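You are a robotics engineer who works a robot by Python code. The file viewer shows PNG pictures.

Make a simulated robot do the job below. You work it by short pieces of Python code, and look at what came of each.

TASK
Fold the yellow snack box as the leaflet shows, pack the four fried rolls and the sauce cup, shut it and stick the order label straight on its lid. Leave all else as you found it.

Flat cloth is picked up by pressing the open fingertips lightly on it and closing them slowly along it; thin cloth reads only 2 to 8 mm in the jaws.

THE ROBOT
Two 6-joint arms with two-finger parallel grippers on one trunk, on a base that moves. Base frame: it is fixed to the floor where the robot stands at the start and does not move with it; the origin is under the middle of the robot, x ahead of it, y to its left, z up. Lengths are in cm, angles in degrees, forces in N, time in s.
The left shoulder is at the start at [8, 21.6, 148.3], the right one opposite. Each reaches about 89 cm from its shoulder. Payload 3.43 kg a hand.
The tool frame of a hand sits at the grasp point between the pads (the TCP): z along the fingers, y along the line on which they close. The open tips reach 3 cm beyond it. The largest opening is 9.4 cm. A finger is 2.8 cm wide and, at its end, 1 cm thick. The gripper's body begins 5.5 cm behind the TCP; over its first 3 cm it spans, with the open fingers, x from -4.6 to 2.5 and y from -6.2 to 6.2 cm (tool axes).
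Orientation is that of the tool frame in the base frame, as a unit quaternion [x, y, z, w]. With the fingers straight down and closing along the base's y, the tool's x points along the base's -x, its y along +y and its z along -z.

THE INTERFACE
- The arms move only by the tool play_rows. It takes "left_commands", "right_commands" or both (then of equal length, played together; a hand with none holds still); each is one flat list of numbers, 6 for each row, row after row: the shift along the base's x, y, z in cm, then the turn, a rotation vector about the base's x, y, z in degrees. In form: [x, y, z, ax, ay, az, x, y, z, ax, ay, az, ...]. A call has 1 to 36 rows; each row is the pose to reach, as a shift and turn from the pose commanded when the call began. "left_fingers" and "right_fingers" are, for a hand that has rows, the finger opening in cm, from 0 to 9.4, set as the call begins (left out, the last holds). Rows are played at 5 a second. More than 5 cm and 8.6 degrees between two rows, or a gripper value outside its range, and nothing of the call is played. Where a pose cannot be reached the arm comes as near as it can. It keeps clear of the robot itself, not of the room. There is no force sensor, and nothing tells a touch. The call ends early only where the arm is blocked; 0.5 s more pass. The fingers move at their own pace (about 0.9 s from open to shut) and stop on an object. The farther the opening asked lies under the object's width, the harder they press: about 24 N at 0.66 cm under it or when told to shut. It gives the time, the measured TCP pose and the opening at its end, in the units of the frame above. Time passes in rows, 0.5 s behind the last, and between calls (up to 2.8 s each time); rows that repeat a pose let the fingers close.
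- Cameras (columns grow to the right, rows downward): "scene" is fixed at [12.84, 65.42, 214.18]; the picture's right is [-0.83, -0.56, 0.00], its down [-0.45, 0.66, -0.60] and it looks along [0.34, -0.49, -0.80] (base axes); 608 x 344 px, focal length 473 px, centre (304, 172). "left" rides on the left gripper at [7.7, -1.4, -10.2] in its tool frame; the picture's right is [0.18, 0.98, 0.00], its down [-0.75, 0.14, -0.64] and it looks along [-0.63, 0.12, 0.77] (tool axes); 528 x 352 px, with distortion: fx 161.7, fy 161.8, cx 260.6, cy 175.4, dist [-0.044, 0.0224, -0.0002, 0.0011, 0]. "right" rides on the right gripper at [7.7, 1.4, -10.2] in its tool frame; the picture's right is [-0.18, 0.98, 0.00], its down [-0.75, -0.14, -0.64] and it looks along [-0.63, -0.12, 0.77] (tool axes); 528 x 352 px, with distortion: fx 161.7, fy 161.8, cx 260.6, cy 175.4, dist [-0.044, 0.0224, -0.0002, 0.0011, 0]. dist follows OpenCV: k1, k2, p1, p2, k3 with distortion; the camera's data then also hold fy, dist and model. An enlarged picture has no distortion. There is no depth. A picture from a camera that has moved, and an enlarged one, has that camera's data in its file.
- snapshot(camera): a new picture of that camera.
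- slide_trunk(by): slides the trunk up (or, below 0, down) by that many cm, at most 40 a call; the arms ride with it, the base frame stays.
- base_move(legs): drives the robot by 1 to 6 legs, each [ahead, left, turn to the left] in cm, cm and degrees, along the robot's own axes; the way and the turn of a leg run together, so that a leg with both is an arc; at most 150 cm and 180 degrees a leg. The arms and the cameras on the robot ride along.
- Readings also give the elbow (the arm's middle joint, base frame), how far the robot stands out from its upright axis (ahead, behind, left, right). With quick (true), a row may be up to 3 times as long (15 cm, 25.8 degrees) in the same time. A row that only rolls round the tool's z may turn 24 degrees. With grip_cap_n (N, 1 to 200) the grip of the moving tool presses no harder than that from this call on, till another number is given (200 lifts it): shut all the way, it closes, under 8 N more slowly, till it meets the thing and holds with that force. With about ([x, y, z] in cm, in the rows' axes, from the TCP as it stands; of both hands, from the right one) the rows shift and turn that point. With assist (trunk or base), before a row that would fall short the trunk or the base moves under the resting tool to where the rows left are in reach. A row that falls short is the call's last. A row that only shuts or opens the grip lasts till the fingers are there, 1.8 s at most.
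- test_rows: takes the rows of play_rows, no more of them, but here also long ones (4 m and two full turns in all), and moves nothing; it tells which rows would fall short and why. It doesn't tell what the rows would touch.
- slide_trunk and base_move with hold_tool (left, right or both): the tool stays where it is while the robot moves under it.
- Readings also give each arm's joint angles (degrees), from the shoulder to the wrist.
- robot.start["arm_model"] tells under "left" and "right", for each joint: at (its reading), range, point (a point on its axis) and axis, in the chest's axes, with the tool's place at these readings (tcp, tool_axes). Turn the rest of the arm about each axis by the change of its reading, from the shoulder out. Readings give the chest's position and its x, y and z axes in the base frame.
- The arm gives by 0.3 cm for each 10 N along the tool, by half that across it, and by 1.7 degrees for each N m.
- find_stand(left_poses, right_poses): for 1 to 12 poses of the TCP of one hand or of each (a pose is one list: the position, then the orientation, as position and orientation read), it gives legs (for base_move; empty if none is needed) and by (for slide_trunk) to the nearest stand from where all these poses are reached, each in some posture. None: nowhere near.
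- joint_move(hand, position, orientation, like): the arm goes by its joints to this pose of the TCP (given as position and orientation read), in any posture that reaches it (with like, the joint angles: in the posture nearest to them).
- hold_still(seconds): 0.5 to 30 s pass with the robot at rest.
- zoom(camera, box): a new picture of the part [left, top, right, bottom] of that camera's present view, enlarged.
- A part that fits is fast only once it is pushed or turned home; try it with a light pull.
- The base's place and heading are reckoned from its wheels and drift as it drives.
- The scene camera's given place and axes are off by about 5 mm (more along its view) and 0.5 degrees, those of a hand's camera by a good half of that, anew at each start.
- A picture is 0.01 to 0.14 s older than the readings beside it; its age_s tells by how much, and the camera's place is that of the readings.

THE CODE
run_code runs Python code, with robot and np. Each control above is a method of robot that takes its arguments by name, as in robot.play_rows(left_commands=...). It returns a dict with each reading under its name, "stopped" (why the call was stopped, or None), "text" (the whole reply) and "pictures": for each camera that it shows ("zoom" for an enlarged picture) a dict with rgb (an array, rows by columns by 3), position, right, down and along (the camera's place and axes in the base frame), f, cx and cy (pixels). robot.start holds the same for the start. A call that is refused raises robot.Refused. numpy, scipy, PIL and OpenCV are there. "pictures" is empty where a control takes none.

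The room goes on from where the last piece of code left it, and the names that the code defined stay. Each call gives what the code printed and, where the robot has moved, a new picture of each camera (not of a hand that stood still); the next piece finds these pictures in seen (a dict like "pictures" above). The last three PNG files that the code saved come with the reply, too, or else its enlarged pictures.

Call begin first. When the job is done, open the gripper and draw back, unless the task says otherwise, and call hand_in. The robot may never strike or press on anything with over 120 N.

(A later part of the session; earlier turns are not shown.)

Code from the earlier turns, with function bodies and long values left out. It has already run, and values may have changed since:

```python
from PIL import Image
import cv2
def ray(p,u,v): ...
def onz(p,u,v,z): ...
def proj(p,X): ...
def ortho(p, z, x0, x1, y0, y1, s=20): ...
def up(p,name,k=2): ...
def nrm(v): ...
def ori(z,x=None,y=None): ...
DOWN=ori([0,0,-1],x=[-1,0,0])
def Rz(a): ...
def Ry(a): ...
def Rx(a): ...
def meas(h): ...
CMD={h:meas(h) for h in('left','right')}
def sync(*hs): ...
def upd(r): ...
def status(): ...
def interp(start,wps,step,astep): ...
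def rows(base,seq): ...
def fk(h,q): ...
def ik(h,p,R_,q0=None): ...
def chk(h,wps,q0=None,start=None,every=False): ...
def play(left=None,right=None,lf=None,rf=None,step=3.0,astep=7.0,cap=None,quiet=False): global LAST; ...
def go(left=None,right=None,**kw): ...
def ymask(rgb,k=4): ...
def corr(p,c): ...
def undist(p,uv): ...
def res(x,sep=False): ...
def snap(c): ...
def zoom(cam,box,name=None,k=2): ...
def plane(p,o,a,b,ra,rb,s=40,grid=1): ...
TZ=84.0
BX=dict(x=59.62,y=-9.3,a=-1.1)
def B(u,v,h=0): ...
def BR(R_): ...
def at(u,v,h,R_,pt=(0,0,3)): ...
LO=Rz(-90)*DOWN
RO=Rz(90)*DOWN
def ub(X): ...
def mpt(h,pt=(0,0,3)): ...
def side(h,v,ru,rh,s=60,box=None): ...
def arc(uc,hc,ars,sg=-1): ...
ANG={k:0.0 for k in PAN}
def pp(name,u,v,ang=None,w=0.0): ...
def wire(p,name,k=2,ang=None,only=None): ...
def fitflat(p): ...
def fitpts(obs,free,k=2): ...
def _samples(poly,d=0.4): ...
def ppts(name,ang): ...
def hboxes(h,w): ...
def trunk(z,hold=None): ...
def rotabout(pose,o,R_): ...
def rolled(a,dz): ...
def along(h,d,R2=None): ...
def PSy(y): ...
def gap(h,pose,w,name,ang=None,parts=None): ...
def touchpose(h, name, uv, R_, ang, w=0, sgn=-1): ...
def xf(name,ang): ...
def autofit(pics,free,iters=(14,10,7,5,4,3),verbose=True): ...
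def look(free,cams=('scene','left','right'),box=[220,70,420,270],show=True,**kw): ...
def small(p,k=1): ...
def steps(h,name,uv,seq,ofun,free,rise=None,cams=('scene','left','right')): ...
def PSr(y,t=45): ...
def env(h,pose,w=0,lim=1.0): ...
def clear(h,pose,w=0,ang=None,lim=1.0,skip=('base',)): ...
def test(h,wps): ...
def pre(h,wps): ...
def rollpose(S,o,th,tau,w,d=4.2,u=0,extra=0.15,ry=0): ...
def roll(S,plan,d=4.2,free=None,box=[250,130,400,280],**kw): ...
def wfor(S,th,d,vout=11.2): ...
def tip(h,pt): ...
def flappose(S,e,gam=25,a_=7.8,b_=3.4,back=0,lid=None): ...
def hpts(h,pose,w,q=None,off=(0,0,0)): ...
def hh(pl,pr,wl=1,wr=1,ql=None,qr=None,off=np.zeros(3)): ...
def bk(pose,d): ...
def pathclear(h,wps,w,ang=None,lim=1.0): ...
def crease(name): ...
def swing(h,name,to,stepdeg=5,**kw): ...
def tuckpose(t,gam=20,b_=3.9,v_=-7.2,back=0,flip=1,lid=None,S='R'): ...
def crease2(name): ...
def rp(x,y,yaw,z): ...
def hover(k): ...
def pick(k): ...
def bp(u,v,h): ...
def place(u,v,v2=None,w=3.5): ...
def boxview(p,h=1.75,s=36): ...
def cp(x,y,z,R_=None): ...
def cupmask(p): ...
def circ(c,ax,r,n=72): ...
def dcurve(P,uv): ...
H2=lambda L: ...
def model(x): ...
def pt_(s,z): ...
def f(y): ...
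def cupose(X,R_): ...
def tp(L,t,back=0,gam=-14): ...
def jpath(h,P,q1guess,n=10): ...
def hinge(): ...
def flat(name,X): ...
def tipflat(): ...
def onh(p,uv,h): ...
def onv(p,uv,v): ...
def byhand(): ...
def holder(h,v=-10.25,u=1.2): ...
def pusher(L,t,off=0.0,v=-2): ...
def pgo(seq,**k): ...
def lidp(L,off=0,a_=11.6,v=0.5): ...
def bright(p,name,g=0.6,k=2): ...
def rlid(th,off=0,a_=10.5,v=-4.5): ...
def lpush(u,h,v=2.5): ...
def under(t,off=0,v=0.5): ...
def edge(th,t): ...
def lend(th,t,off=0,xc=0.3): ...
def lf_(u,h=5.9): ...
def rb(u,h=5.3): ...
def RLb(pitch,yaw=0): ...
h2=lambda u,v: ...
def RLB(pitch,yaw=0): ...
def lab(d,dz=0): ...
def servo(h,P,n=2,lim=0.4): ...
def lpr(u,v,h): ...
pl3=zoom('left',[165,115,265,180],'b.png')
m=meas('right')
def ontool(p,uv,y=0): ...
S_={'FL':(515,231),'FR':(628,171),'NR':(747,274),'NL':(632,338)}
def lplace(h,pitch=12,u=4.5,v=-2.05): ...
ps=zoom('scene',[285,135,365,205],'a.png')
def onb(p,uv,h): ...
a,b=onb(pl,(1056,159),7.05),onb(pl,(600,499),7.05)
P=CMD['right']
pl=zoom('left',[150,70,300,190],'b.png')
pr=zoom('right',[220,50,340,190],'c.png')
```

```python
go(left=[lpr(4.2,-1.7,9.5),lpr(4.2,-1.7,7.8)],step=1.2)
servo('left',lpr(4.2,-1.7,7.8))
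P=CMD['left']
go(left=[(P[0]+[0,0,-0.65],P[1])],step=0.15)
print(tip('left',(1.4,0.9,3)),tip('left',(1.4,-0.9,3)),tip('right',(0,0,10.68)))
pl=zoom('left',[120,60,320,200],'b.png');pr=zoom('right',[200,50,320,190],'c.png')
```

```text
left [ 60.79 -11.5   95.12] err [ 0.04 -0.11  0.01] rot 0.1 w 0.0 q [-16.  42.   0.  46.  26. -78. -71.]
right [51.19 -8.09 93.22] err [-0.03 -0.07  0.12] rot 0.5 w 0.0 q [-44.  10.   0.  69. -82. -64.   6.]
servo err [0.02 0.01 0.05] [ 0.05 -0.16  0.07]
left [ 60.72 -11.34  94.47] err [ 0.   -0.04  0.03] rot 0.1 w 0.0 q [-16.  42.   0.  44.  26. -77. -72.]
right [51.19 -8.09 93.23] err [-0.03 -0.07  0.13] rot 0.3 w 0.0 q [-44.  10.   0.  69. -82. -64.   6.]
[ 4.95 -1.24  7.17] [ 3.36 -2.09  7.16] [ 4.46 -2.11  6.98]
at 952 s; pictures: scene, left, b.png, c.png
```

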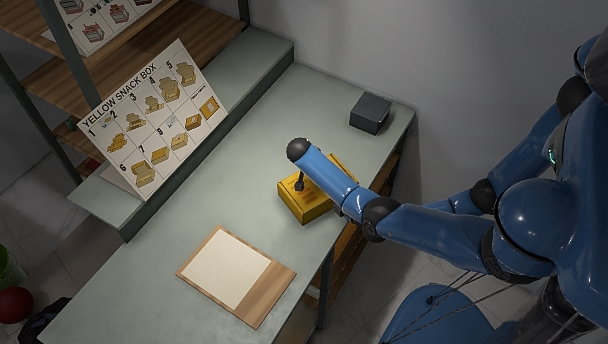

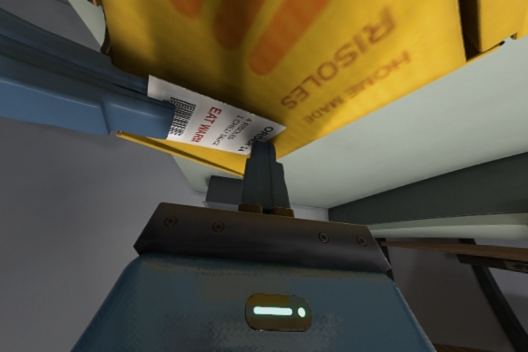

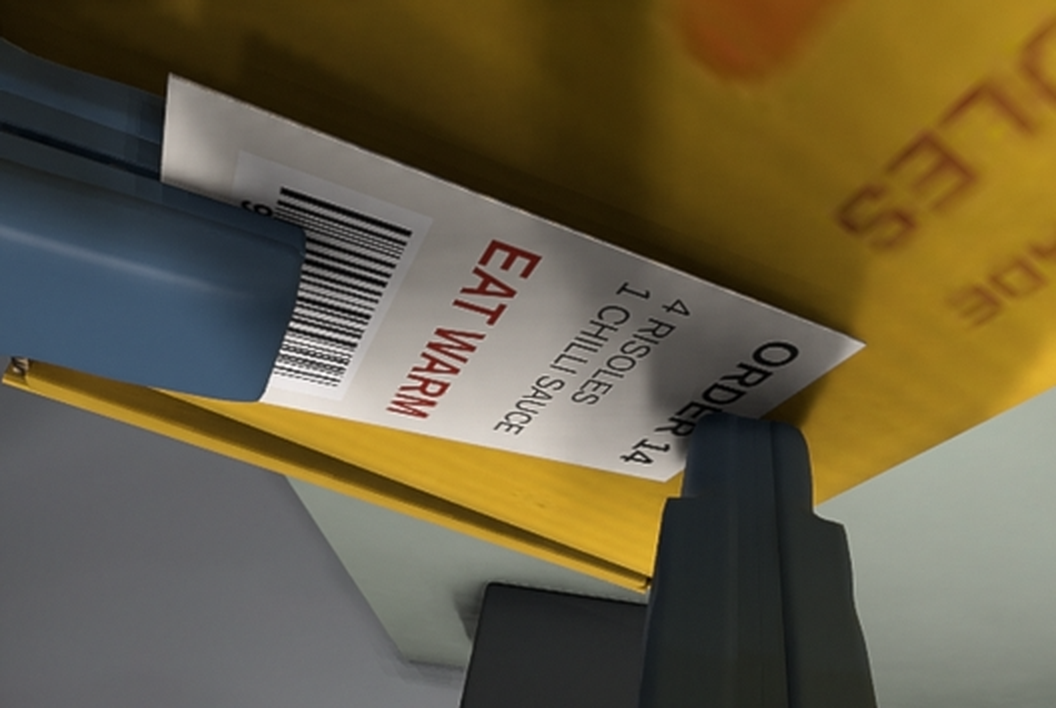

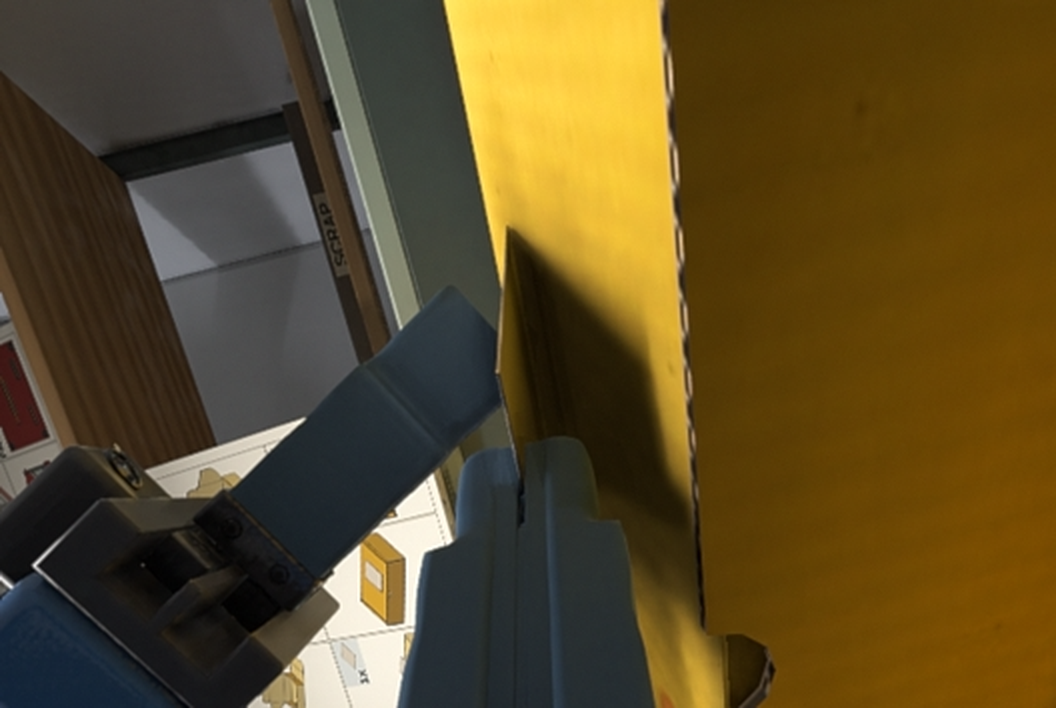

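```python
P=CMD['left']
go(left=[(P[0]+[0,0,-0.25],P[1])],step=0.1)
go(right=[CMD['right']],rf=0.6)
upd(robot.hold_still(seconds=0.7));status()
print(tip('left',(1.4,0.9,3)),tip('left',(1.4,-0.9,3)),tip('right',(0,0,10.68)))
pl=zoom('left',[120,60,320,200],'b.png');pr=zoom('right',[200,50,320,190],'c.png')
```

```text
left [ 60.61 -11.32  94.51] err [-0.11 -0.02  0.32] rot 0.1 w 0.0 q [-16.  43.   0.  44.  27. -77. -72.]
right [51.19 -8.1  93.22] err [-0.03 -0.08  0.12] rot 0.3 w 0.0 q [-44.  10.   0.  68. -82. -64.   6.]
left [ 60.62 -11.32  94.47] err [-0.1  -0.02  0.28] rot 0.1 w 0.0 q [-16.  43.   0.  44.  27. -77. -72.]
right [51.15 -8.1  93.18] err [-0.07 -0.08  0.08] rot 0.3 w 1.02 q [-44.  10.   0.  68. -82. -64.   6.]
left [ 60.62 -11.32  94.46] err [-0.1  -0.02  0.27] rot 0.1 w 0.0 q [-16.  43.   0.  44.  27. -77. -72.]
right [51.18 -7.98 93.27] err [-0.04  0.04  0.17] rot 0.3 w 1.32 q [-44.  10.   0.  68. -82. -64.   6.]
[ 4.85 -1.26  7.16] [ 3.26 -2.11  7.15] [ 4.41 -2.03  7.01]
at 955 s; pictures: scene, right, b.png, c.png
```

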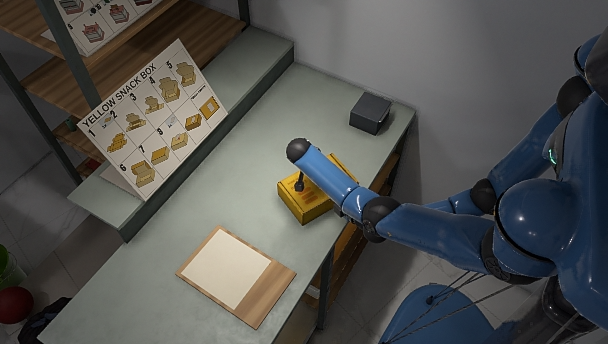

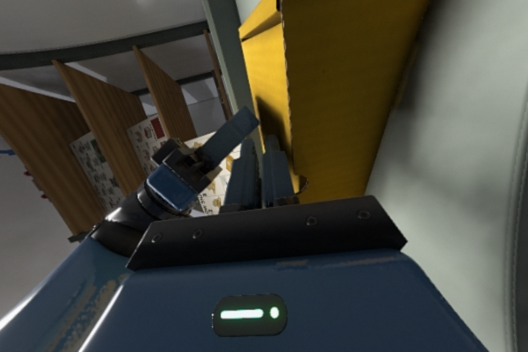

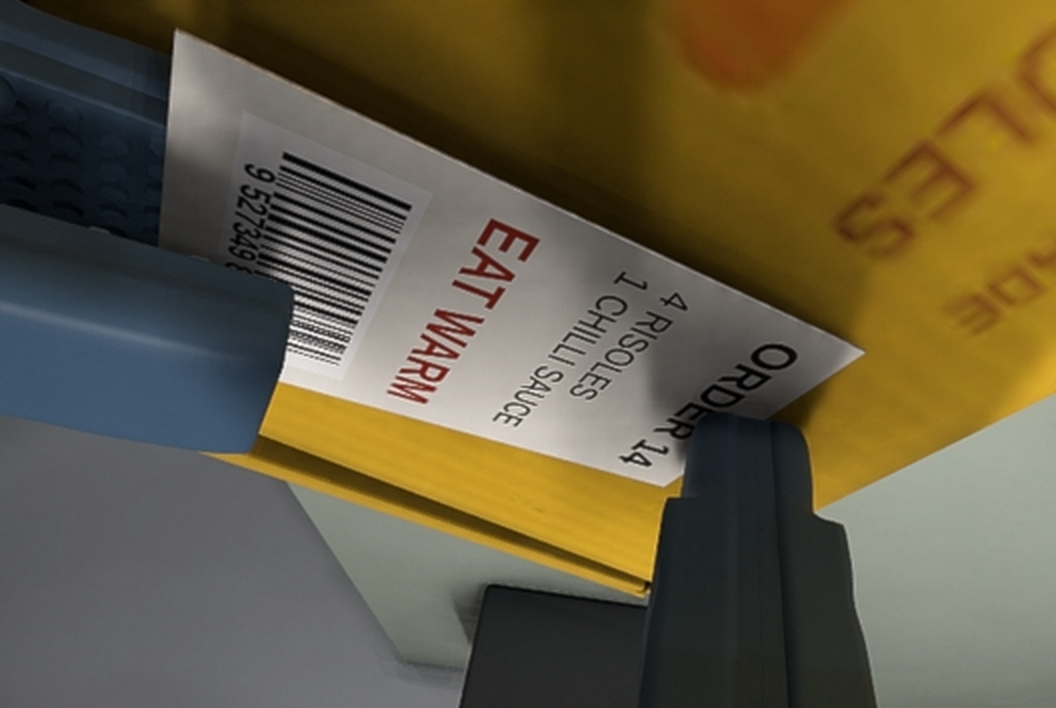

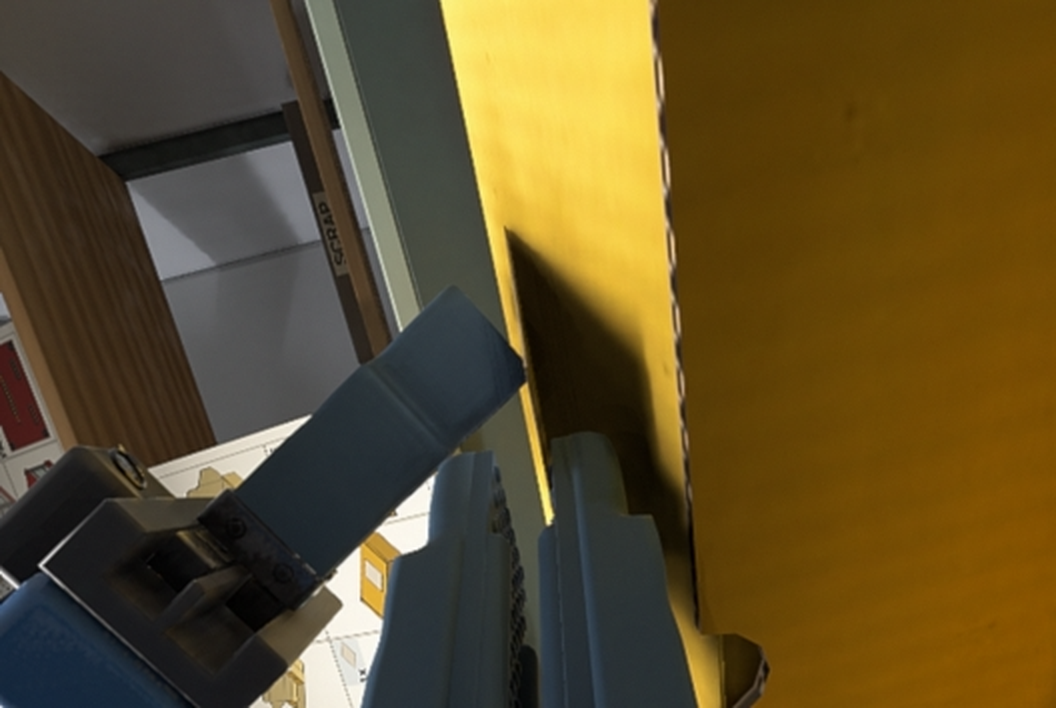

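```python
P=CMD['right'];d=-P[1].apply([0,0,1])
go(right=[(P[0]+d*0.5+[0,0,0.05],P[1]),(P[0]+d*2.6+[0,0,0.05],P[1])],step=0.2)
print(tip('left',(1.4,0.9,3)),tip('left',(1.4,-0.9,3)),tip('right',(0,0,3)))
pl=zoom('left',[120,50,320,190],'b.png');pr=zoom('right',[200,50,320,190],'c.png')
```

```text
left [ 60.75 -11.28  94.35] err [0.03 0.02 0.16] rot 0.2 w 0.0 q [-16.  43.   0.  44.  26. -76. -72.]
right [48.82 -7.   93.72] err [-0.04  0.06  0.03] rot 0.3 w 0.74 q [-47.   8.   0.  72. -81. -68.   5.]
[ 4.96 -1.17  7.05] [ 3.37 -2.02  7.04] [-5.65 -2.02  9.08]
at 958 s; pictures: scene, right, b.png, c.png
```

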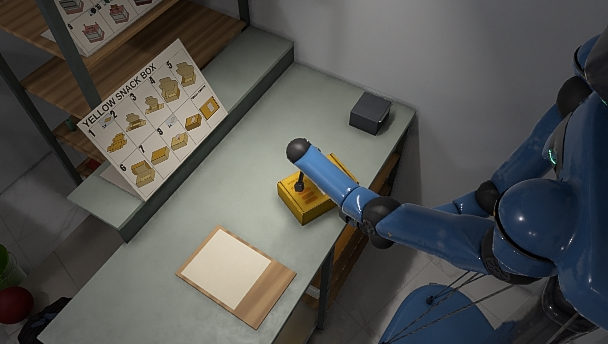

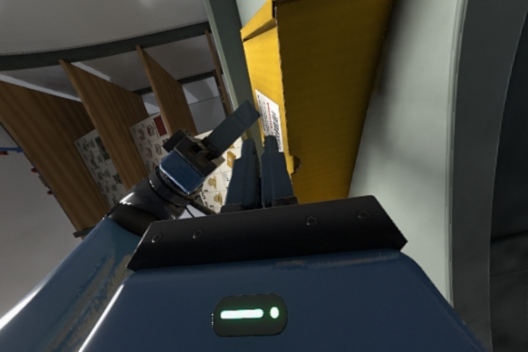

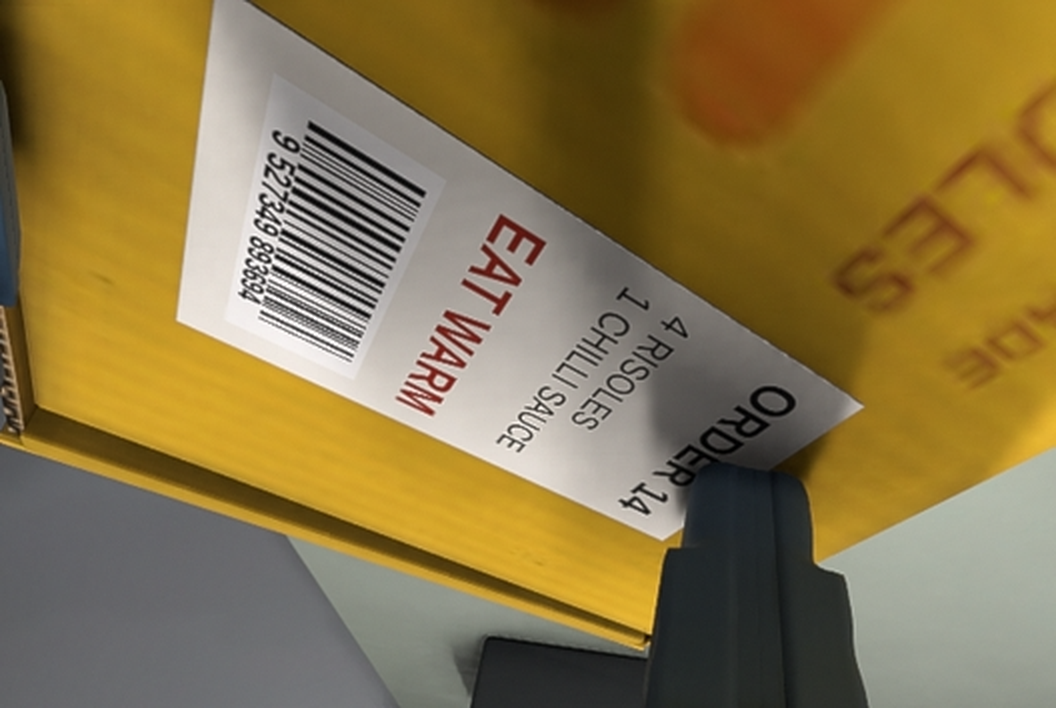

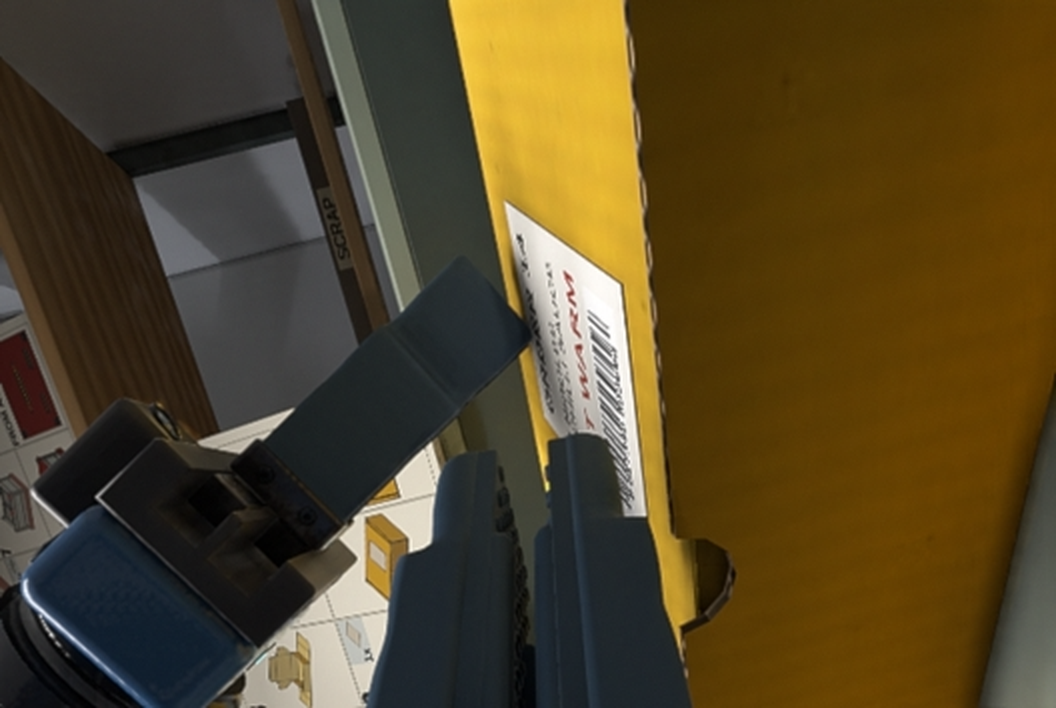

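```python
P=CMD['right'];PLc=CMD['left']
W=[(P[0]+d*2+[0,0,2],P[1]),cp(50,-18,101,RLb(25,-15)),cp(53,-25,103,Rx(12)*RLb(55,-15))]
print(pre('right',W));pathclear('right',W,0.7)
go(right=W,step=2.5,quiet=True)
go(left=[(PLc[0]+[0,0,1.0],PLc[1])],step=0.3,quiet=True)
go(left=[lpr(-2,14,14)],step=2.5)
ps=zoom('scene',[270,140,370,230],'a.png');pl=snap('left');up(pl,'b.png');pr=snap('right');up(pr,'c.png')
```

```text
[]
left [ 60.82   5.64 101.58] err [-0.17  0.15  0.27] rot 0.2 w 0.0 q [   0.   37.    0.   66.   28. -100.  -79.]
right [ 51.22 -25.11 105.76] err [-0.12 -0.03  0.26] rot 0.3 w 0.74 q [ -4.   8.   0. 118.  -1. -92. -68.]
at 964 s; pictures: scene, right, left, a.png, b.png, c.png
```

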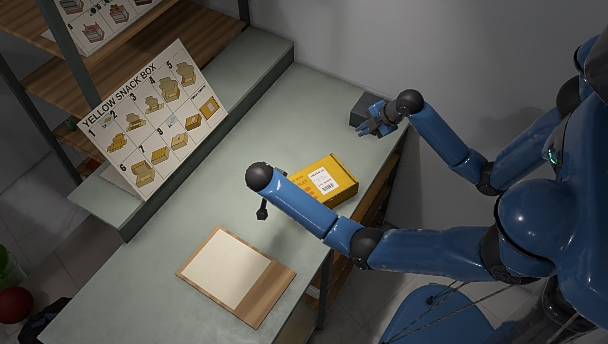

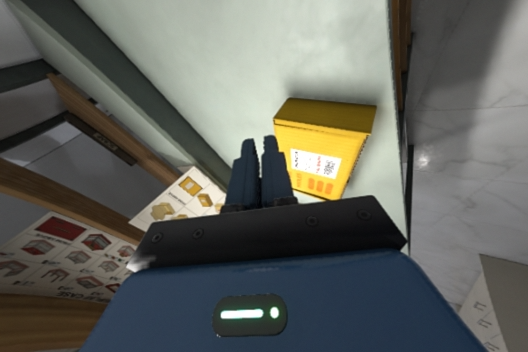

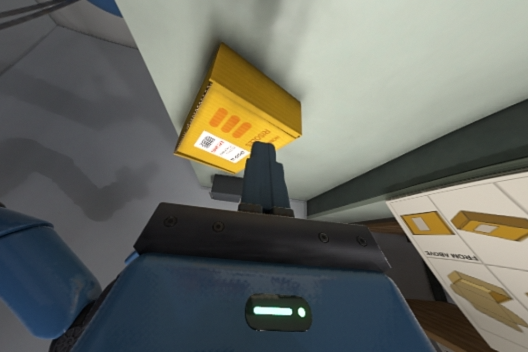

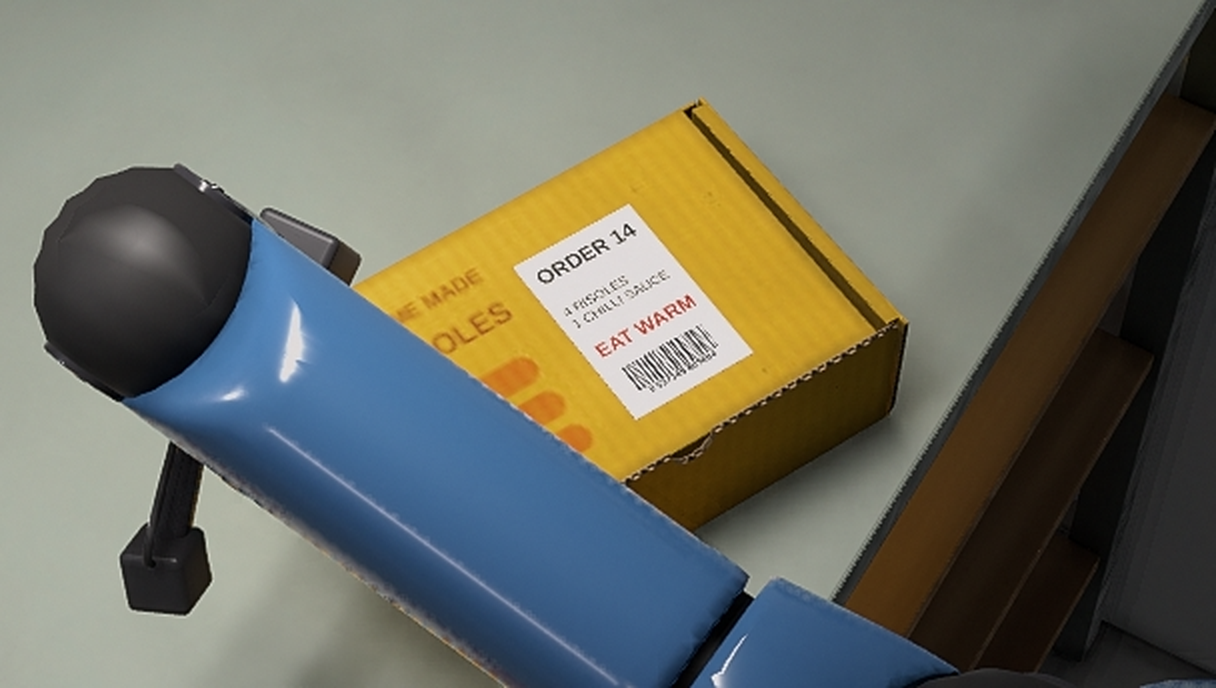

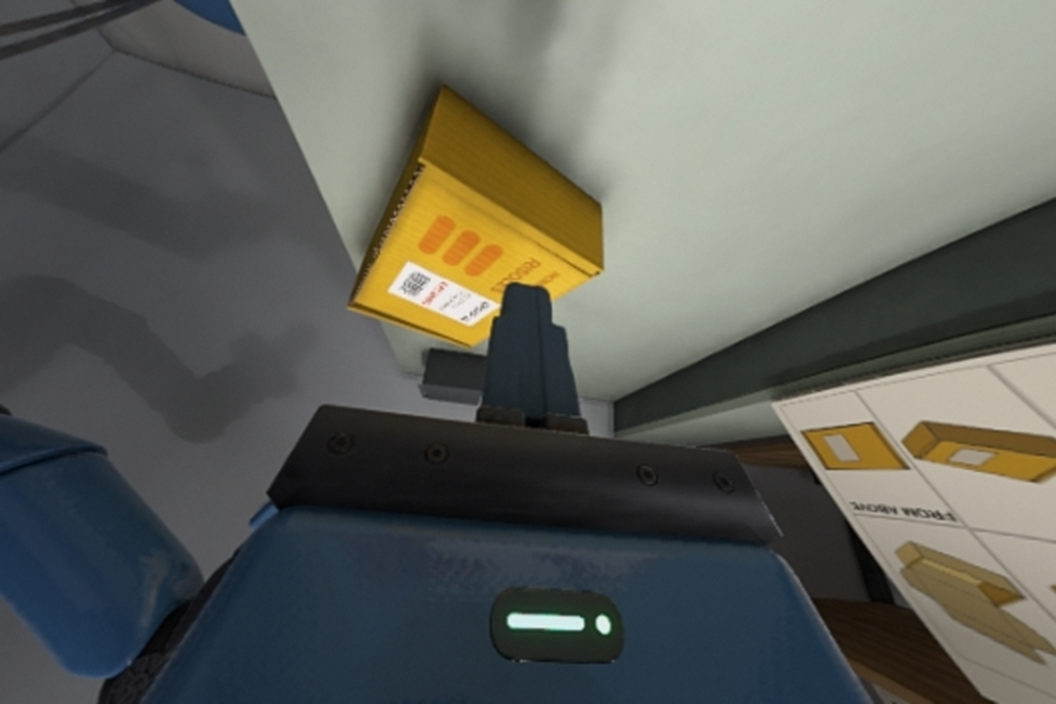

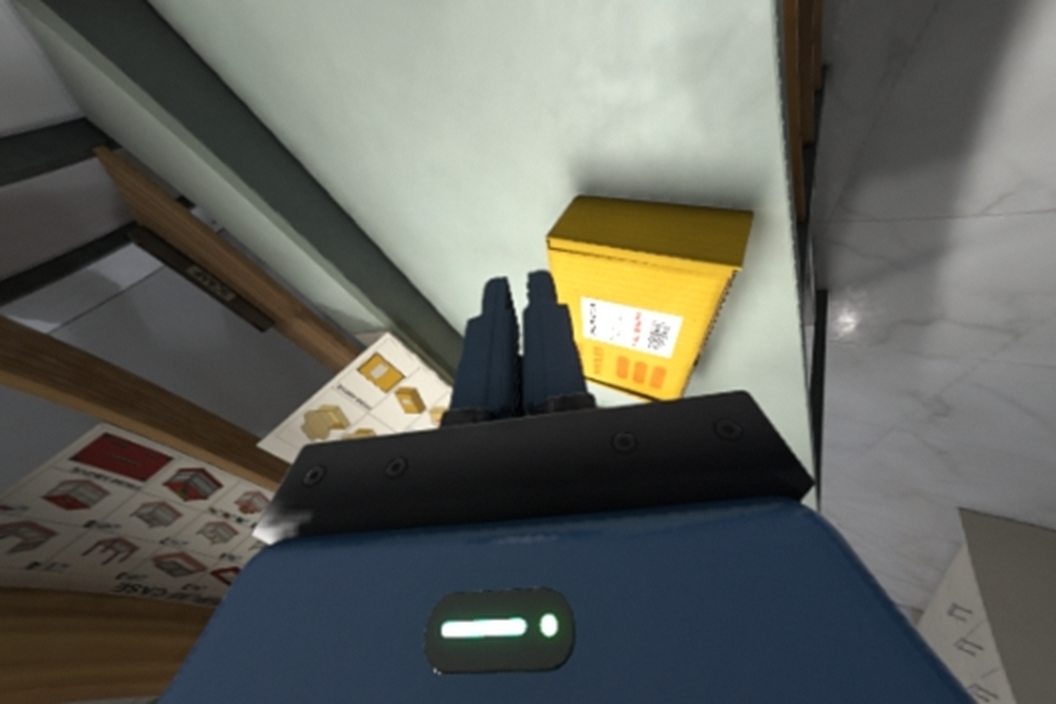

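```python
C4=np.array([onb(ps,q,h) for q,h in [((514,266),7.02),((630,204),7.02),((753,353),6.85),((636,420),6.85)]]);print(C4,C4.mean(0))
print('angle',np.degrees(np.arctan2(*(C4[0]+C4[1]-C4[2]-C4[3])[[1,0]])))
a,b=onb(ps,(357,284),7.05),onb(ps,(684,109),7.05);print('lid back',a,b,np.degrees(np.arctan2(b[0]-a[0],a[1]-b[1])))
def rp(u,v,h): return at(u,v,h,RO,(0,0,3))
go(left=[lpr(-8,20,16)],step=3,quiet=True)
W=[at(0,-8,12,Rx(10)*Ry(-8)*RO),rp(0,-2.05,9),rp(0,-2.05,7.5)]
print(pre('right',W+[rp(3.3,-0.6,7),rp(-3.3,-3.5,7)]))
go(right=W,rf=0,cap=20,step=2)
P=CMD['right'];e0=meas('right')[0][2]-P[0][2]
for i in range(8):
    go(right=[(CMD['right'][0]+[0,0,-0.15],P[1])],quiet=True)
    m=meas('right');e=m[0][2]-CMD['right'][0][2]-e0;print(round(tip('right',(0,0,3))[2],2),round(e,2))
    if e>0.3: break
upd(robot.hold_still(seconds=2))
pr=zoom('right',[160,30,380,200],'c.png')
```

```text
[[ 4.43  0.91  7.02]
 [ 4.38 -5.04  7.02]
 [-4.66 -4.92  6.85]
 [-4.68  1.05  6.85]] [-0.13 -2.    6.93]
angle -0.8072765162811515
lid back [7.29 6.94 7.05] [ 7.28 -9.96  7.05] -0.052076063079454574
[]
left [ 57.78  13.16 103.57] err [ 0.06 -0.16  0.26] rot 0.1 w 0.0 q [   9.   33.    0.   77.   30. -109.  -83.]
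right [ 56.68 -10.33  94.65] err [-0.07 -0.04  0.15] rot 0.2 w 0.0 q [-19.  36.   0.  60.  -0. -96. -49.]
7.43 -0.07
7.32 -0.03
7.09 -0.11
6.97 -0.08
6.92 0.02
6.92 0.17
6.84 0.24
6.83 0.38
at 973 s; pictures: scene, right, left, c.png
```

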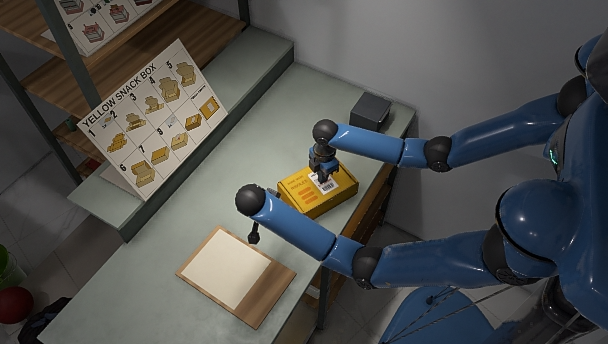

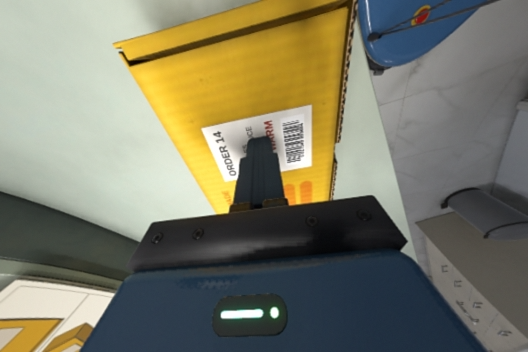

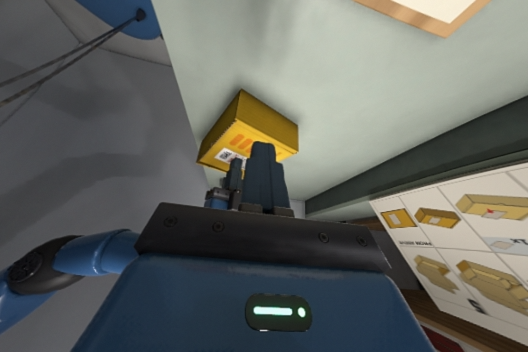

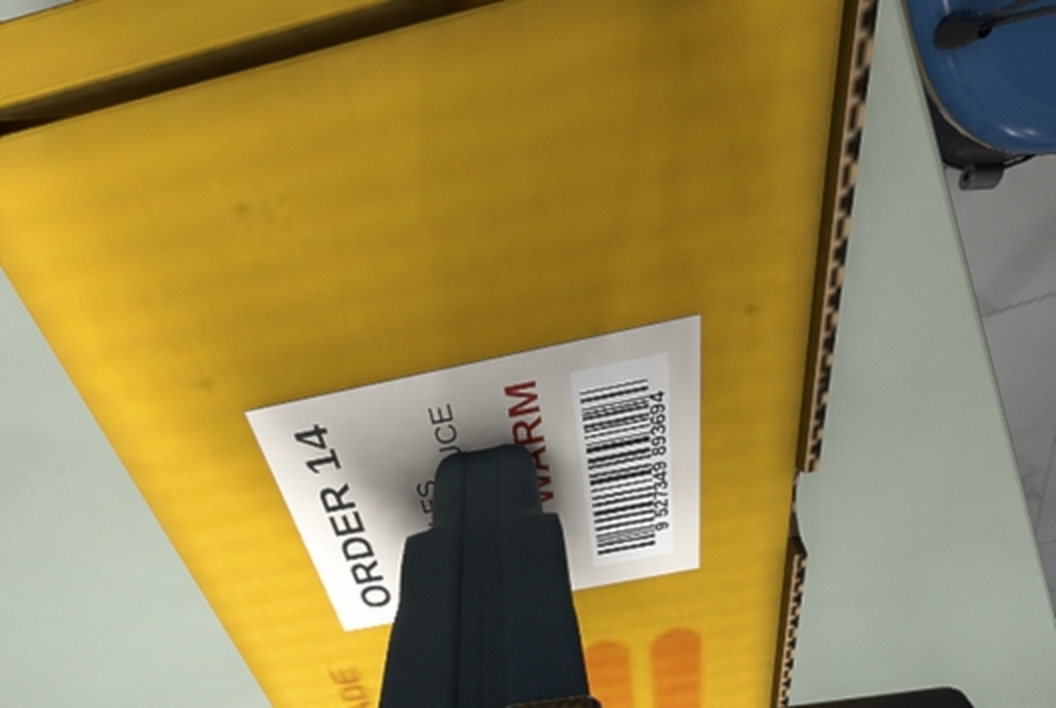

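```python
def lift(h='right',dz=1.3):
    P=CMD[h];go(**{h:[(P[0]+[0,0,dz],P[1])]},step=0.5,quiet=True)
def press(u,v,lim=0.27):
    hl=6.9+0.03*u
    go(right=[rp(u,v,hl+1.0),rp(u,v,hl+0.3)],step=1.2,quiet=True)
    e0=0.05
    for i in range(8):
        go(right=[(CMD['right'][0]+[0,0,-0.2 if i<3 else -0.12],CMD['right'][1])],quiet=True)
        e=meas('right')[0][2]-CMD['right'][0][2]-e0
        if e>lim: break
    upd(robot.hold_still(seconds=1));print((u,v),tip('right',(0,0,3)),round(e,2))
    lift()
lift()
for u,v in [(3.2,-0.6),(3.2,-3.4),(-3.4,-3.4),(-3.4,-0.6)]: press(u,v)
lift(dz=2)
pr=zoom('right',[160,30,380,200],'c.png')
```

```text
(3.2, -0.6) [ 3.24 -0.68  6.98] 0.35
(3.2, -3.4) [ 3.16 -3.53  7.08] 0.33
(-3.4, -3.4) [-3.47 -3.46  6.76] 0.33
(-3.4, -0.6) [-3.38 -0.53  6.82] 0.27
at 996 s; pictures: scene, right, c.png
```

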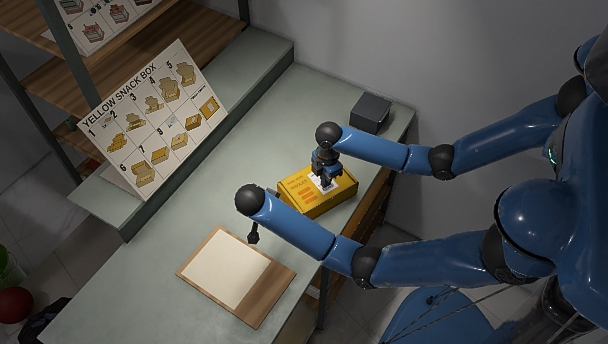

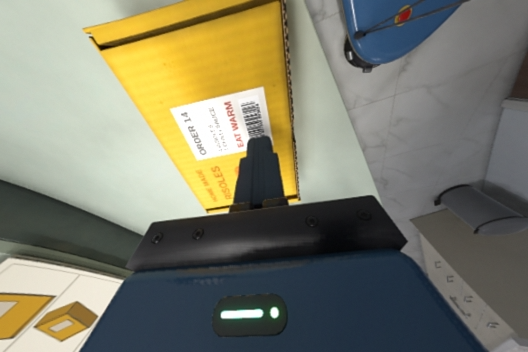

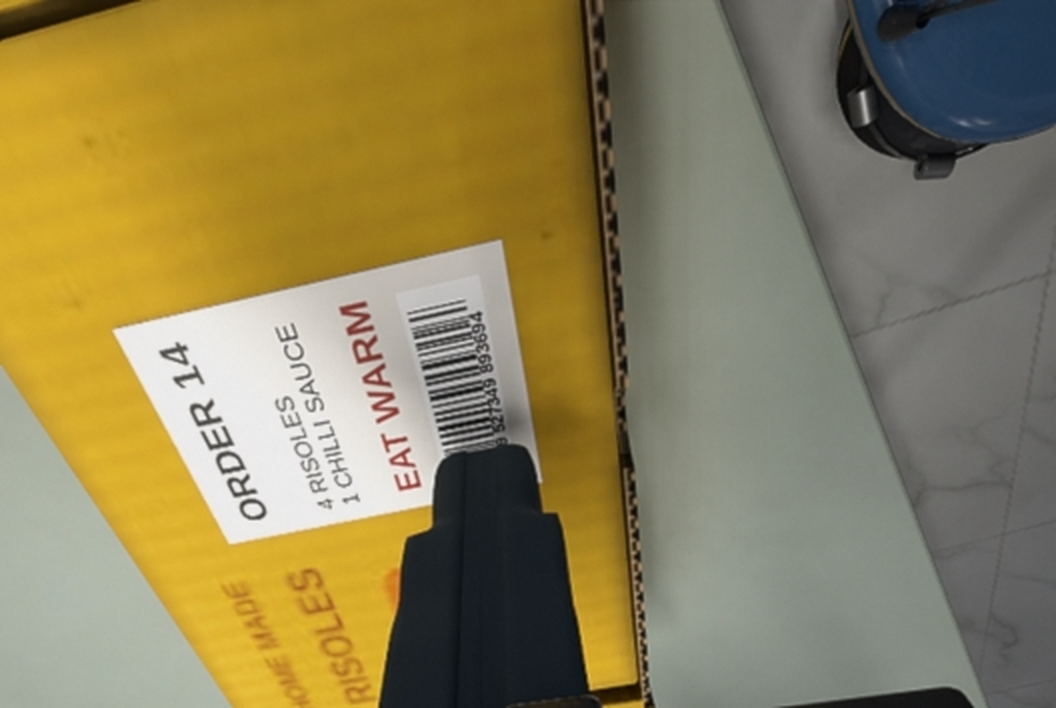

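```python
Pv=CMD['right']
pA=zoom('right',[160,0,400,200])
go(right=[rp(0,-2.3,7.5),rp(0,-2.3,7.1)],step=1.0,quiet=True)
for i in range(6):
    go(right=[(CMD['right'][0]+[0,0,-0.1],CMD['right'][1])],quiet=True)
    e=meas('right')[0][2]-CMD['right'][0][2];print(tip('right',(0,0,3)),round(e,2))
    if e>0.17 and tip('right',(0,0,3))[2]<7.0: break
P=CMD['right'];go(right=[(P[0]+Rz(BX['a']).apply([0,0.7,0]),P[1])],step=0.12);print(tip('right',(0,0,3)))
lift();go(right=[Pv],step=1,quiet=True)
pB=zoom('right',[160,0,400,200])
def bview(p,h=6.9,s=36):
    us=np.arange(9,-9,-1/s);vs=np.arange(6,-13,-1/s);U,V=np.meshgrid(us,vs,indexing='ij')
    Wd=np.array([BX['x'],BX['y'],TZ])+Rz(BX['a']).apply(np.c_[U.ravel(),V.ravel(),h+0.025*U.ravel()])
    uv=proj(p,Wd).astype(np.float32);return cv2.remap(np.asarray(p['rgb']).astype(np.uint8),uv[:,0].reshape(U.shape),uv[:,1].reshape(U.shape),cv2.INTER_CUBIC)
Image.fromarray(np.hstack([bview(pA),bview(pB)])).save('a.png')
```

```text
[-0.19 -2.33  7.03] 0.03
[-0.04 -2.34  6.88] -0.02
[-0.04 -2.34  6.89] 0.09
[-0.04 -2.34  6.87] 0.17
[-0.04 -2.34  6.86] 0.26
left [ 57.63  13.02 103.65] err [-0.09 -0.3   0.34] rot 0.2 w 0.0 q [   9.   33.    0.   77.   30. -109.  -83.]
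right [56.63 -9.96 93.92] err [-0.29 -0.09  0.32] rot 0.3 w 0.0 q [-19.  37.   0.  58.  -0. -94. -48.]
[-0.23 -1.81  6.92]
at 1004 s; pictures: scene, a.png
```

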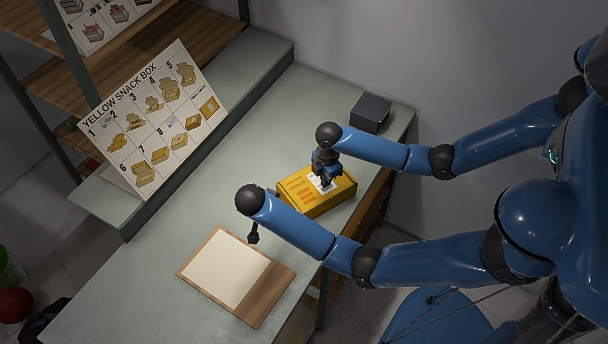

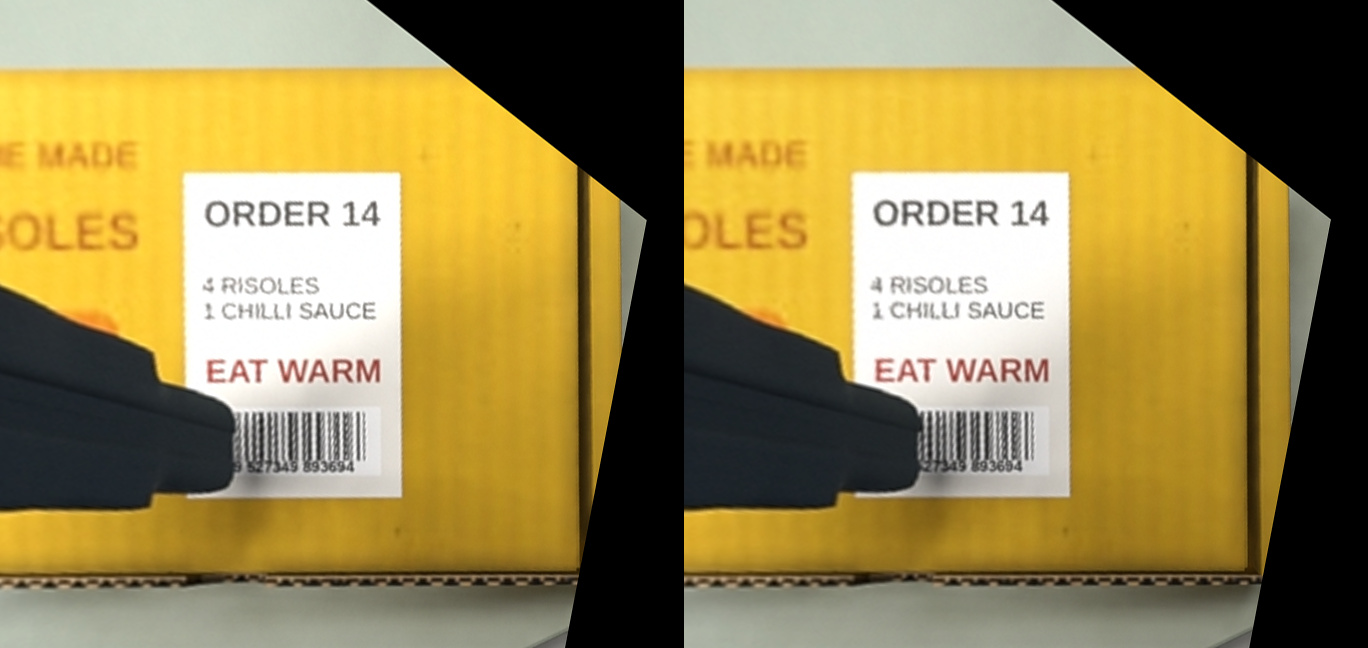

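```python
pics=look(['x','y','a','lid','K','F'],box=[260,130,380,245],iters=(8,6,5,4,3),show=False)
RS=Rx(-28)*Ry(-10)*LO
def ls(v,h=4.0): return at(0,v,h,RS,(-1.4,0,3))
W=[ls(13.5,10),ls(12.2),ls(11.3)]
print(pre('left',W),hh(ls(11),rp(0,-2,7),0,0));pathclear('left',W,0,None,0.5)
go(left=W,step=2,quiet=True)
go(left=[ls(10.95)],step=0.15);print(tip('left',(-1.4,0,3)))
pA=zoom('right',[160,0,400,200])
go(right=[rp(0,-2.3,7.5),rp(0,-2.3,7.0)],step=1.0,quiet=True)
for i in range(6):
    go(right=[(CMD['right'][0]+[0,0,-0.1],CMD['right'][1])],quiet=True)
    e=meas('right')[0][2]-CMD['right'][0][2]
    if e>0.12 and tip('right',(0,0,3))[2]<7.0: break
print(tip('right',(0,0,3)),round(e,2))
P=CMD['right'];go(right=[(P[0]+Rz(BX['a']).apply([0,1.1,0]),P[1])],step=0.12);print(tip('right',(0,0,3)))
lift();go(right=[Pv],step=1,quiet=True)
pB=zoom('right',[160,0,400,200])
Image.fromarray(np.hstack([bview(pA),bview(pB)])).save('a.png')
```

```text
{'x': 57.81, 'y': -8.1, 'a': -22.3, 'lid': 89.44, 'K': 91.19, 'F': 89.95} med 0.52 [252, 354, 205]
[(array([62.9,  5.8, 90. ]), array([   1.,   54.,    0.,   12.,   31.,  -70., -122.]), 0.6), (array([62.6,  5. , 90. ]), array([   0.,   54.,    0.,   12.,   32.,  -70., -122.]), 0.38)] [np.float64(9.6)]
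left [62.61  4.98 89.95] ['tip+/oL 0.5', 'tip-/oL 0.4']
PRECHECK
  left
  (array([62.9,  5.8, 90. ]), array([   1.,   54.,    0.,   12.,   31.,  -70., -122.]), 0.6)
  (array([62.6,  5. , 90. ]), array([   0.,   54.,    0.,   12.,   32.,  -70., -122.]), 0.38)
Traceback (most recent call last):
  File "code218", line 6, in <module>
    go(left=W,step=2,quiet=True)
    ~~^^^^^^^^^^^^^^^^^^^^^^^^^^
  File "code11", line 16, in go
    print('PRECHECK',h,*b[:3],sep='\n  ');raise RuntimeError('precheck')
                                          ^^^^^^^^^^^^^^^^^^^^^^^^^^^^^^
RuntimeError: precheck
at 1004 s; pictures: 1538_zoom.png
```

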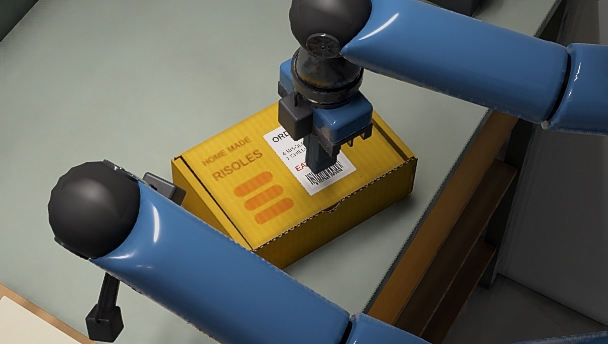

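```python
RS=Rx(-22)*Ry(-28)*LO
cs_=[(x,y,3) for x in(-1.4,1.4) for y in(-1,1)];pt_=min(cs_,key=lambda c:RS.apply(c)[1]);print(pt_,[RS.apply(c) for c in cs_])
def ls(v,h=4.8): return at(0,v,h,RS,pt_)
W=[ls(13.5,10),ls(12.2),ls(11.4)]
print(pre('left',W),hh(ls(11),rp(0,-2,7),0,0));pathclear('left',W,0,None,0.5)
go(left=W,step=2,quiet=True)
go(left=[ls(10.95)],step=0.15);print(tip('left',pt_))
pA=zoom('right',[160,0,400,200])
go(right=[rp(0,-2.3,7.5),rp(0,-2.3,7.0)],step=1.0,quiet=True)
for i in range(6):
    go(right=[(CMD['right'][0]+[0,0,-0.1],CMD['right'][1])],quiet=True)
    e=meas('right')[0][2]-CMD['right'][0][2]
    if e>0.12 and tip('right',(0,0,3))[2]<7.0: break
print(tip('right',(0,0,3)),round(e,2))
P=CMD['right'];go(right=[(P[0]+Rz(BX['a']).apply([0,1.1,0]),P[1])],step=0.12);print(tip('right',(0,0,3)))
lift();go(right=[Pv],step=1,quiet=True)
pB=zoom('right',[160,0,400,200])
Image.fromarray(np.hstack([bview(pA),bview(pB)])).save('a.png')
```

```text
(-1.4, -1, 3) [array([ 0.53, -2.47, -2.37]), array([ 2.29, -2.11, -1.5 ]), array([ 0.53,  0.13, -3.42]), array([ 2.29,  0.48, -2.55])]
[] [np.float64(8.5)]
left [62.27  4.38 91.04] err [-0.14 -0.13 -0.13] rot 0.1 w 0.0 q [  -0.   30.    0.   58.   31.  -70. -112.]
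right [54.15 -7.64 96.79] err [-0.01  0.01 -0.01] rot 0.1 w 0.0 q [ -22.   34.    0.   69.   -0. -102.  -46.]
[-0.08 10.78  4.67]
[-0.05 -2.36  6.85] 0.25
left [62.34  4.19 91.33] err [-0.07 -0.32  0.16] rot 0.1 w 0.0 q [  -0.   30.    0.   59.   31.  -70. -112.]
right [57.21 -9.41 93.97] err [-0.14 -0.2   0.37] rot 0.6 w 0.0 q [-20.  38.   0.  55.  -0. -93. -48.]
[-0.04 -1.46  6.97]
at 1015 s; pictures: scene, left, a.png
```

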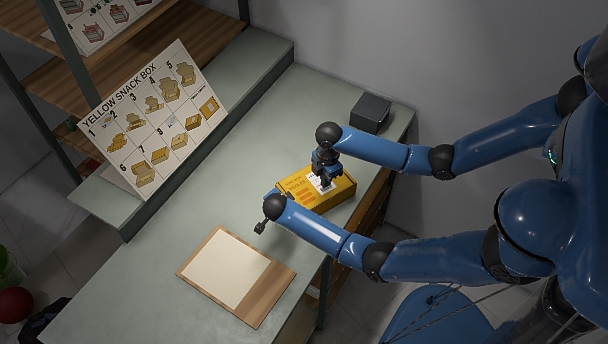

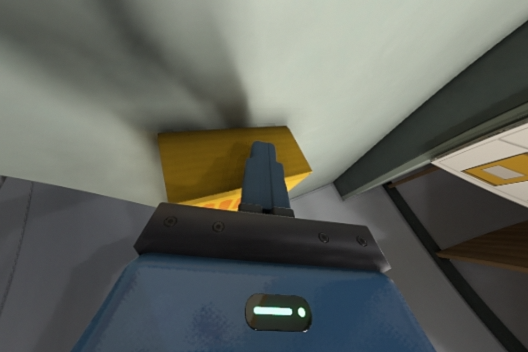

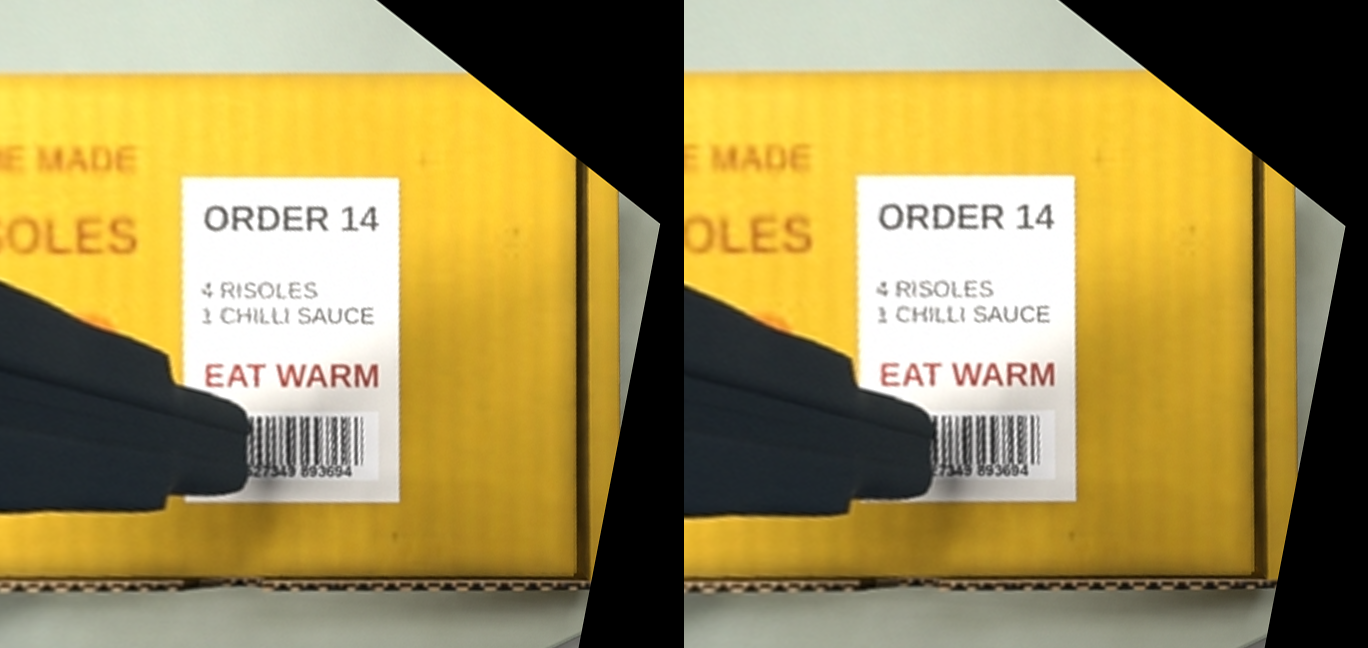

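```python
go(left=[ls(12.5)],step=0.5,quiet=True)
WL=[ls(14,10),cp(48,12,101,Rz(-10)*Ry(-35)*Rz(40)*DOWN)]
WR=[at(-2,-6,13,Rx(8)*Ry(-15)*RO),cp(48,-27,103,Rx(10)*RLb(50,-5))]
print(pre('left',WL),pre('right',WR));pathclear('left',WL,0);pathclear('right',WR,0)
go(left=WL,right=WR,step=2.5,quiet=True)
go(lf=8,rf=8,cap=200)
upd(robot.hold_still(seconds=20))
pics=look(['x','y','a','lid','K','F'],box=[260,130,380,245],iters=(8,6,5,4,3),show=False)
print('lid open by',180-ANG['K']-ANG['lid'])
bright(zoom('scene',[265,140,370,235]),'a.png',0.8);up(snap('scene'),'b.png');up(pics[1],'c.png')
```

```text
[] []
left [ 46.25  12.33 103.39] err [-0.06  0.03 -0.07] rot 0.3 w 7.97 q [ -1.  -1.   0. 125.   5. -89.  32.]
right [ 45.78 -27.29 105.26] err [-0.3  -0.06 -0.03] rot 0.3 w 8.06 q [  1.  -4.   0. 128.   5. -85. -81.]
{'x': 57.94, 'y': -7.94, 'a': -22.19, 'lid': 93.35, 'K': 88.9, 'F': 89.86} med 0.52 [365, 175, 306]
lid open by -2.251079790265564
at 1043 s; pictures: scene, right, left, a.png, b.png, c.png
```

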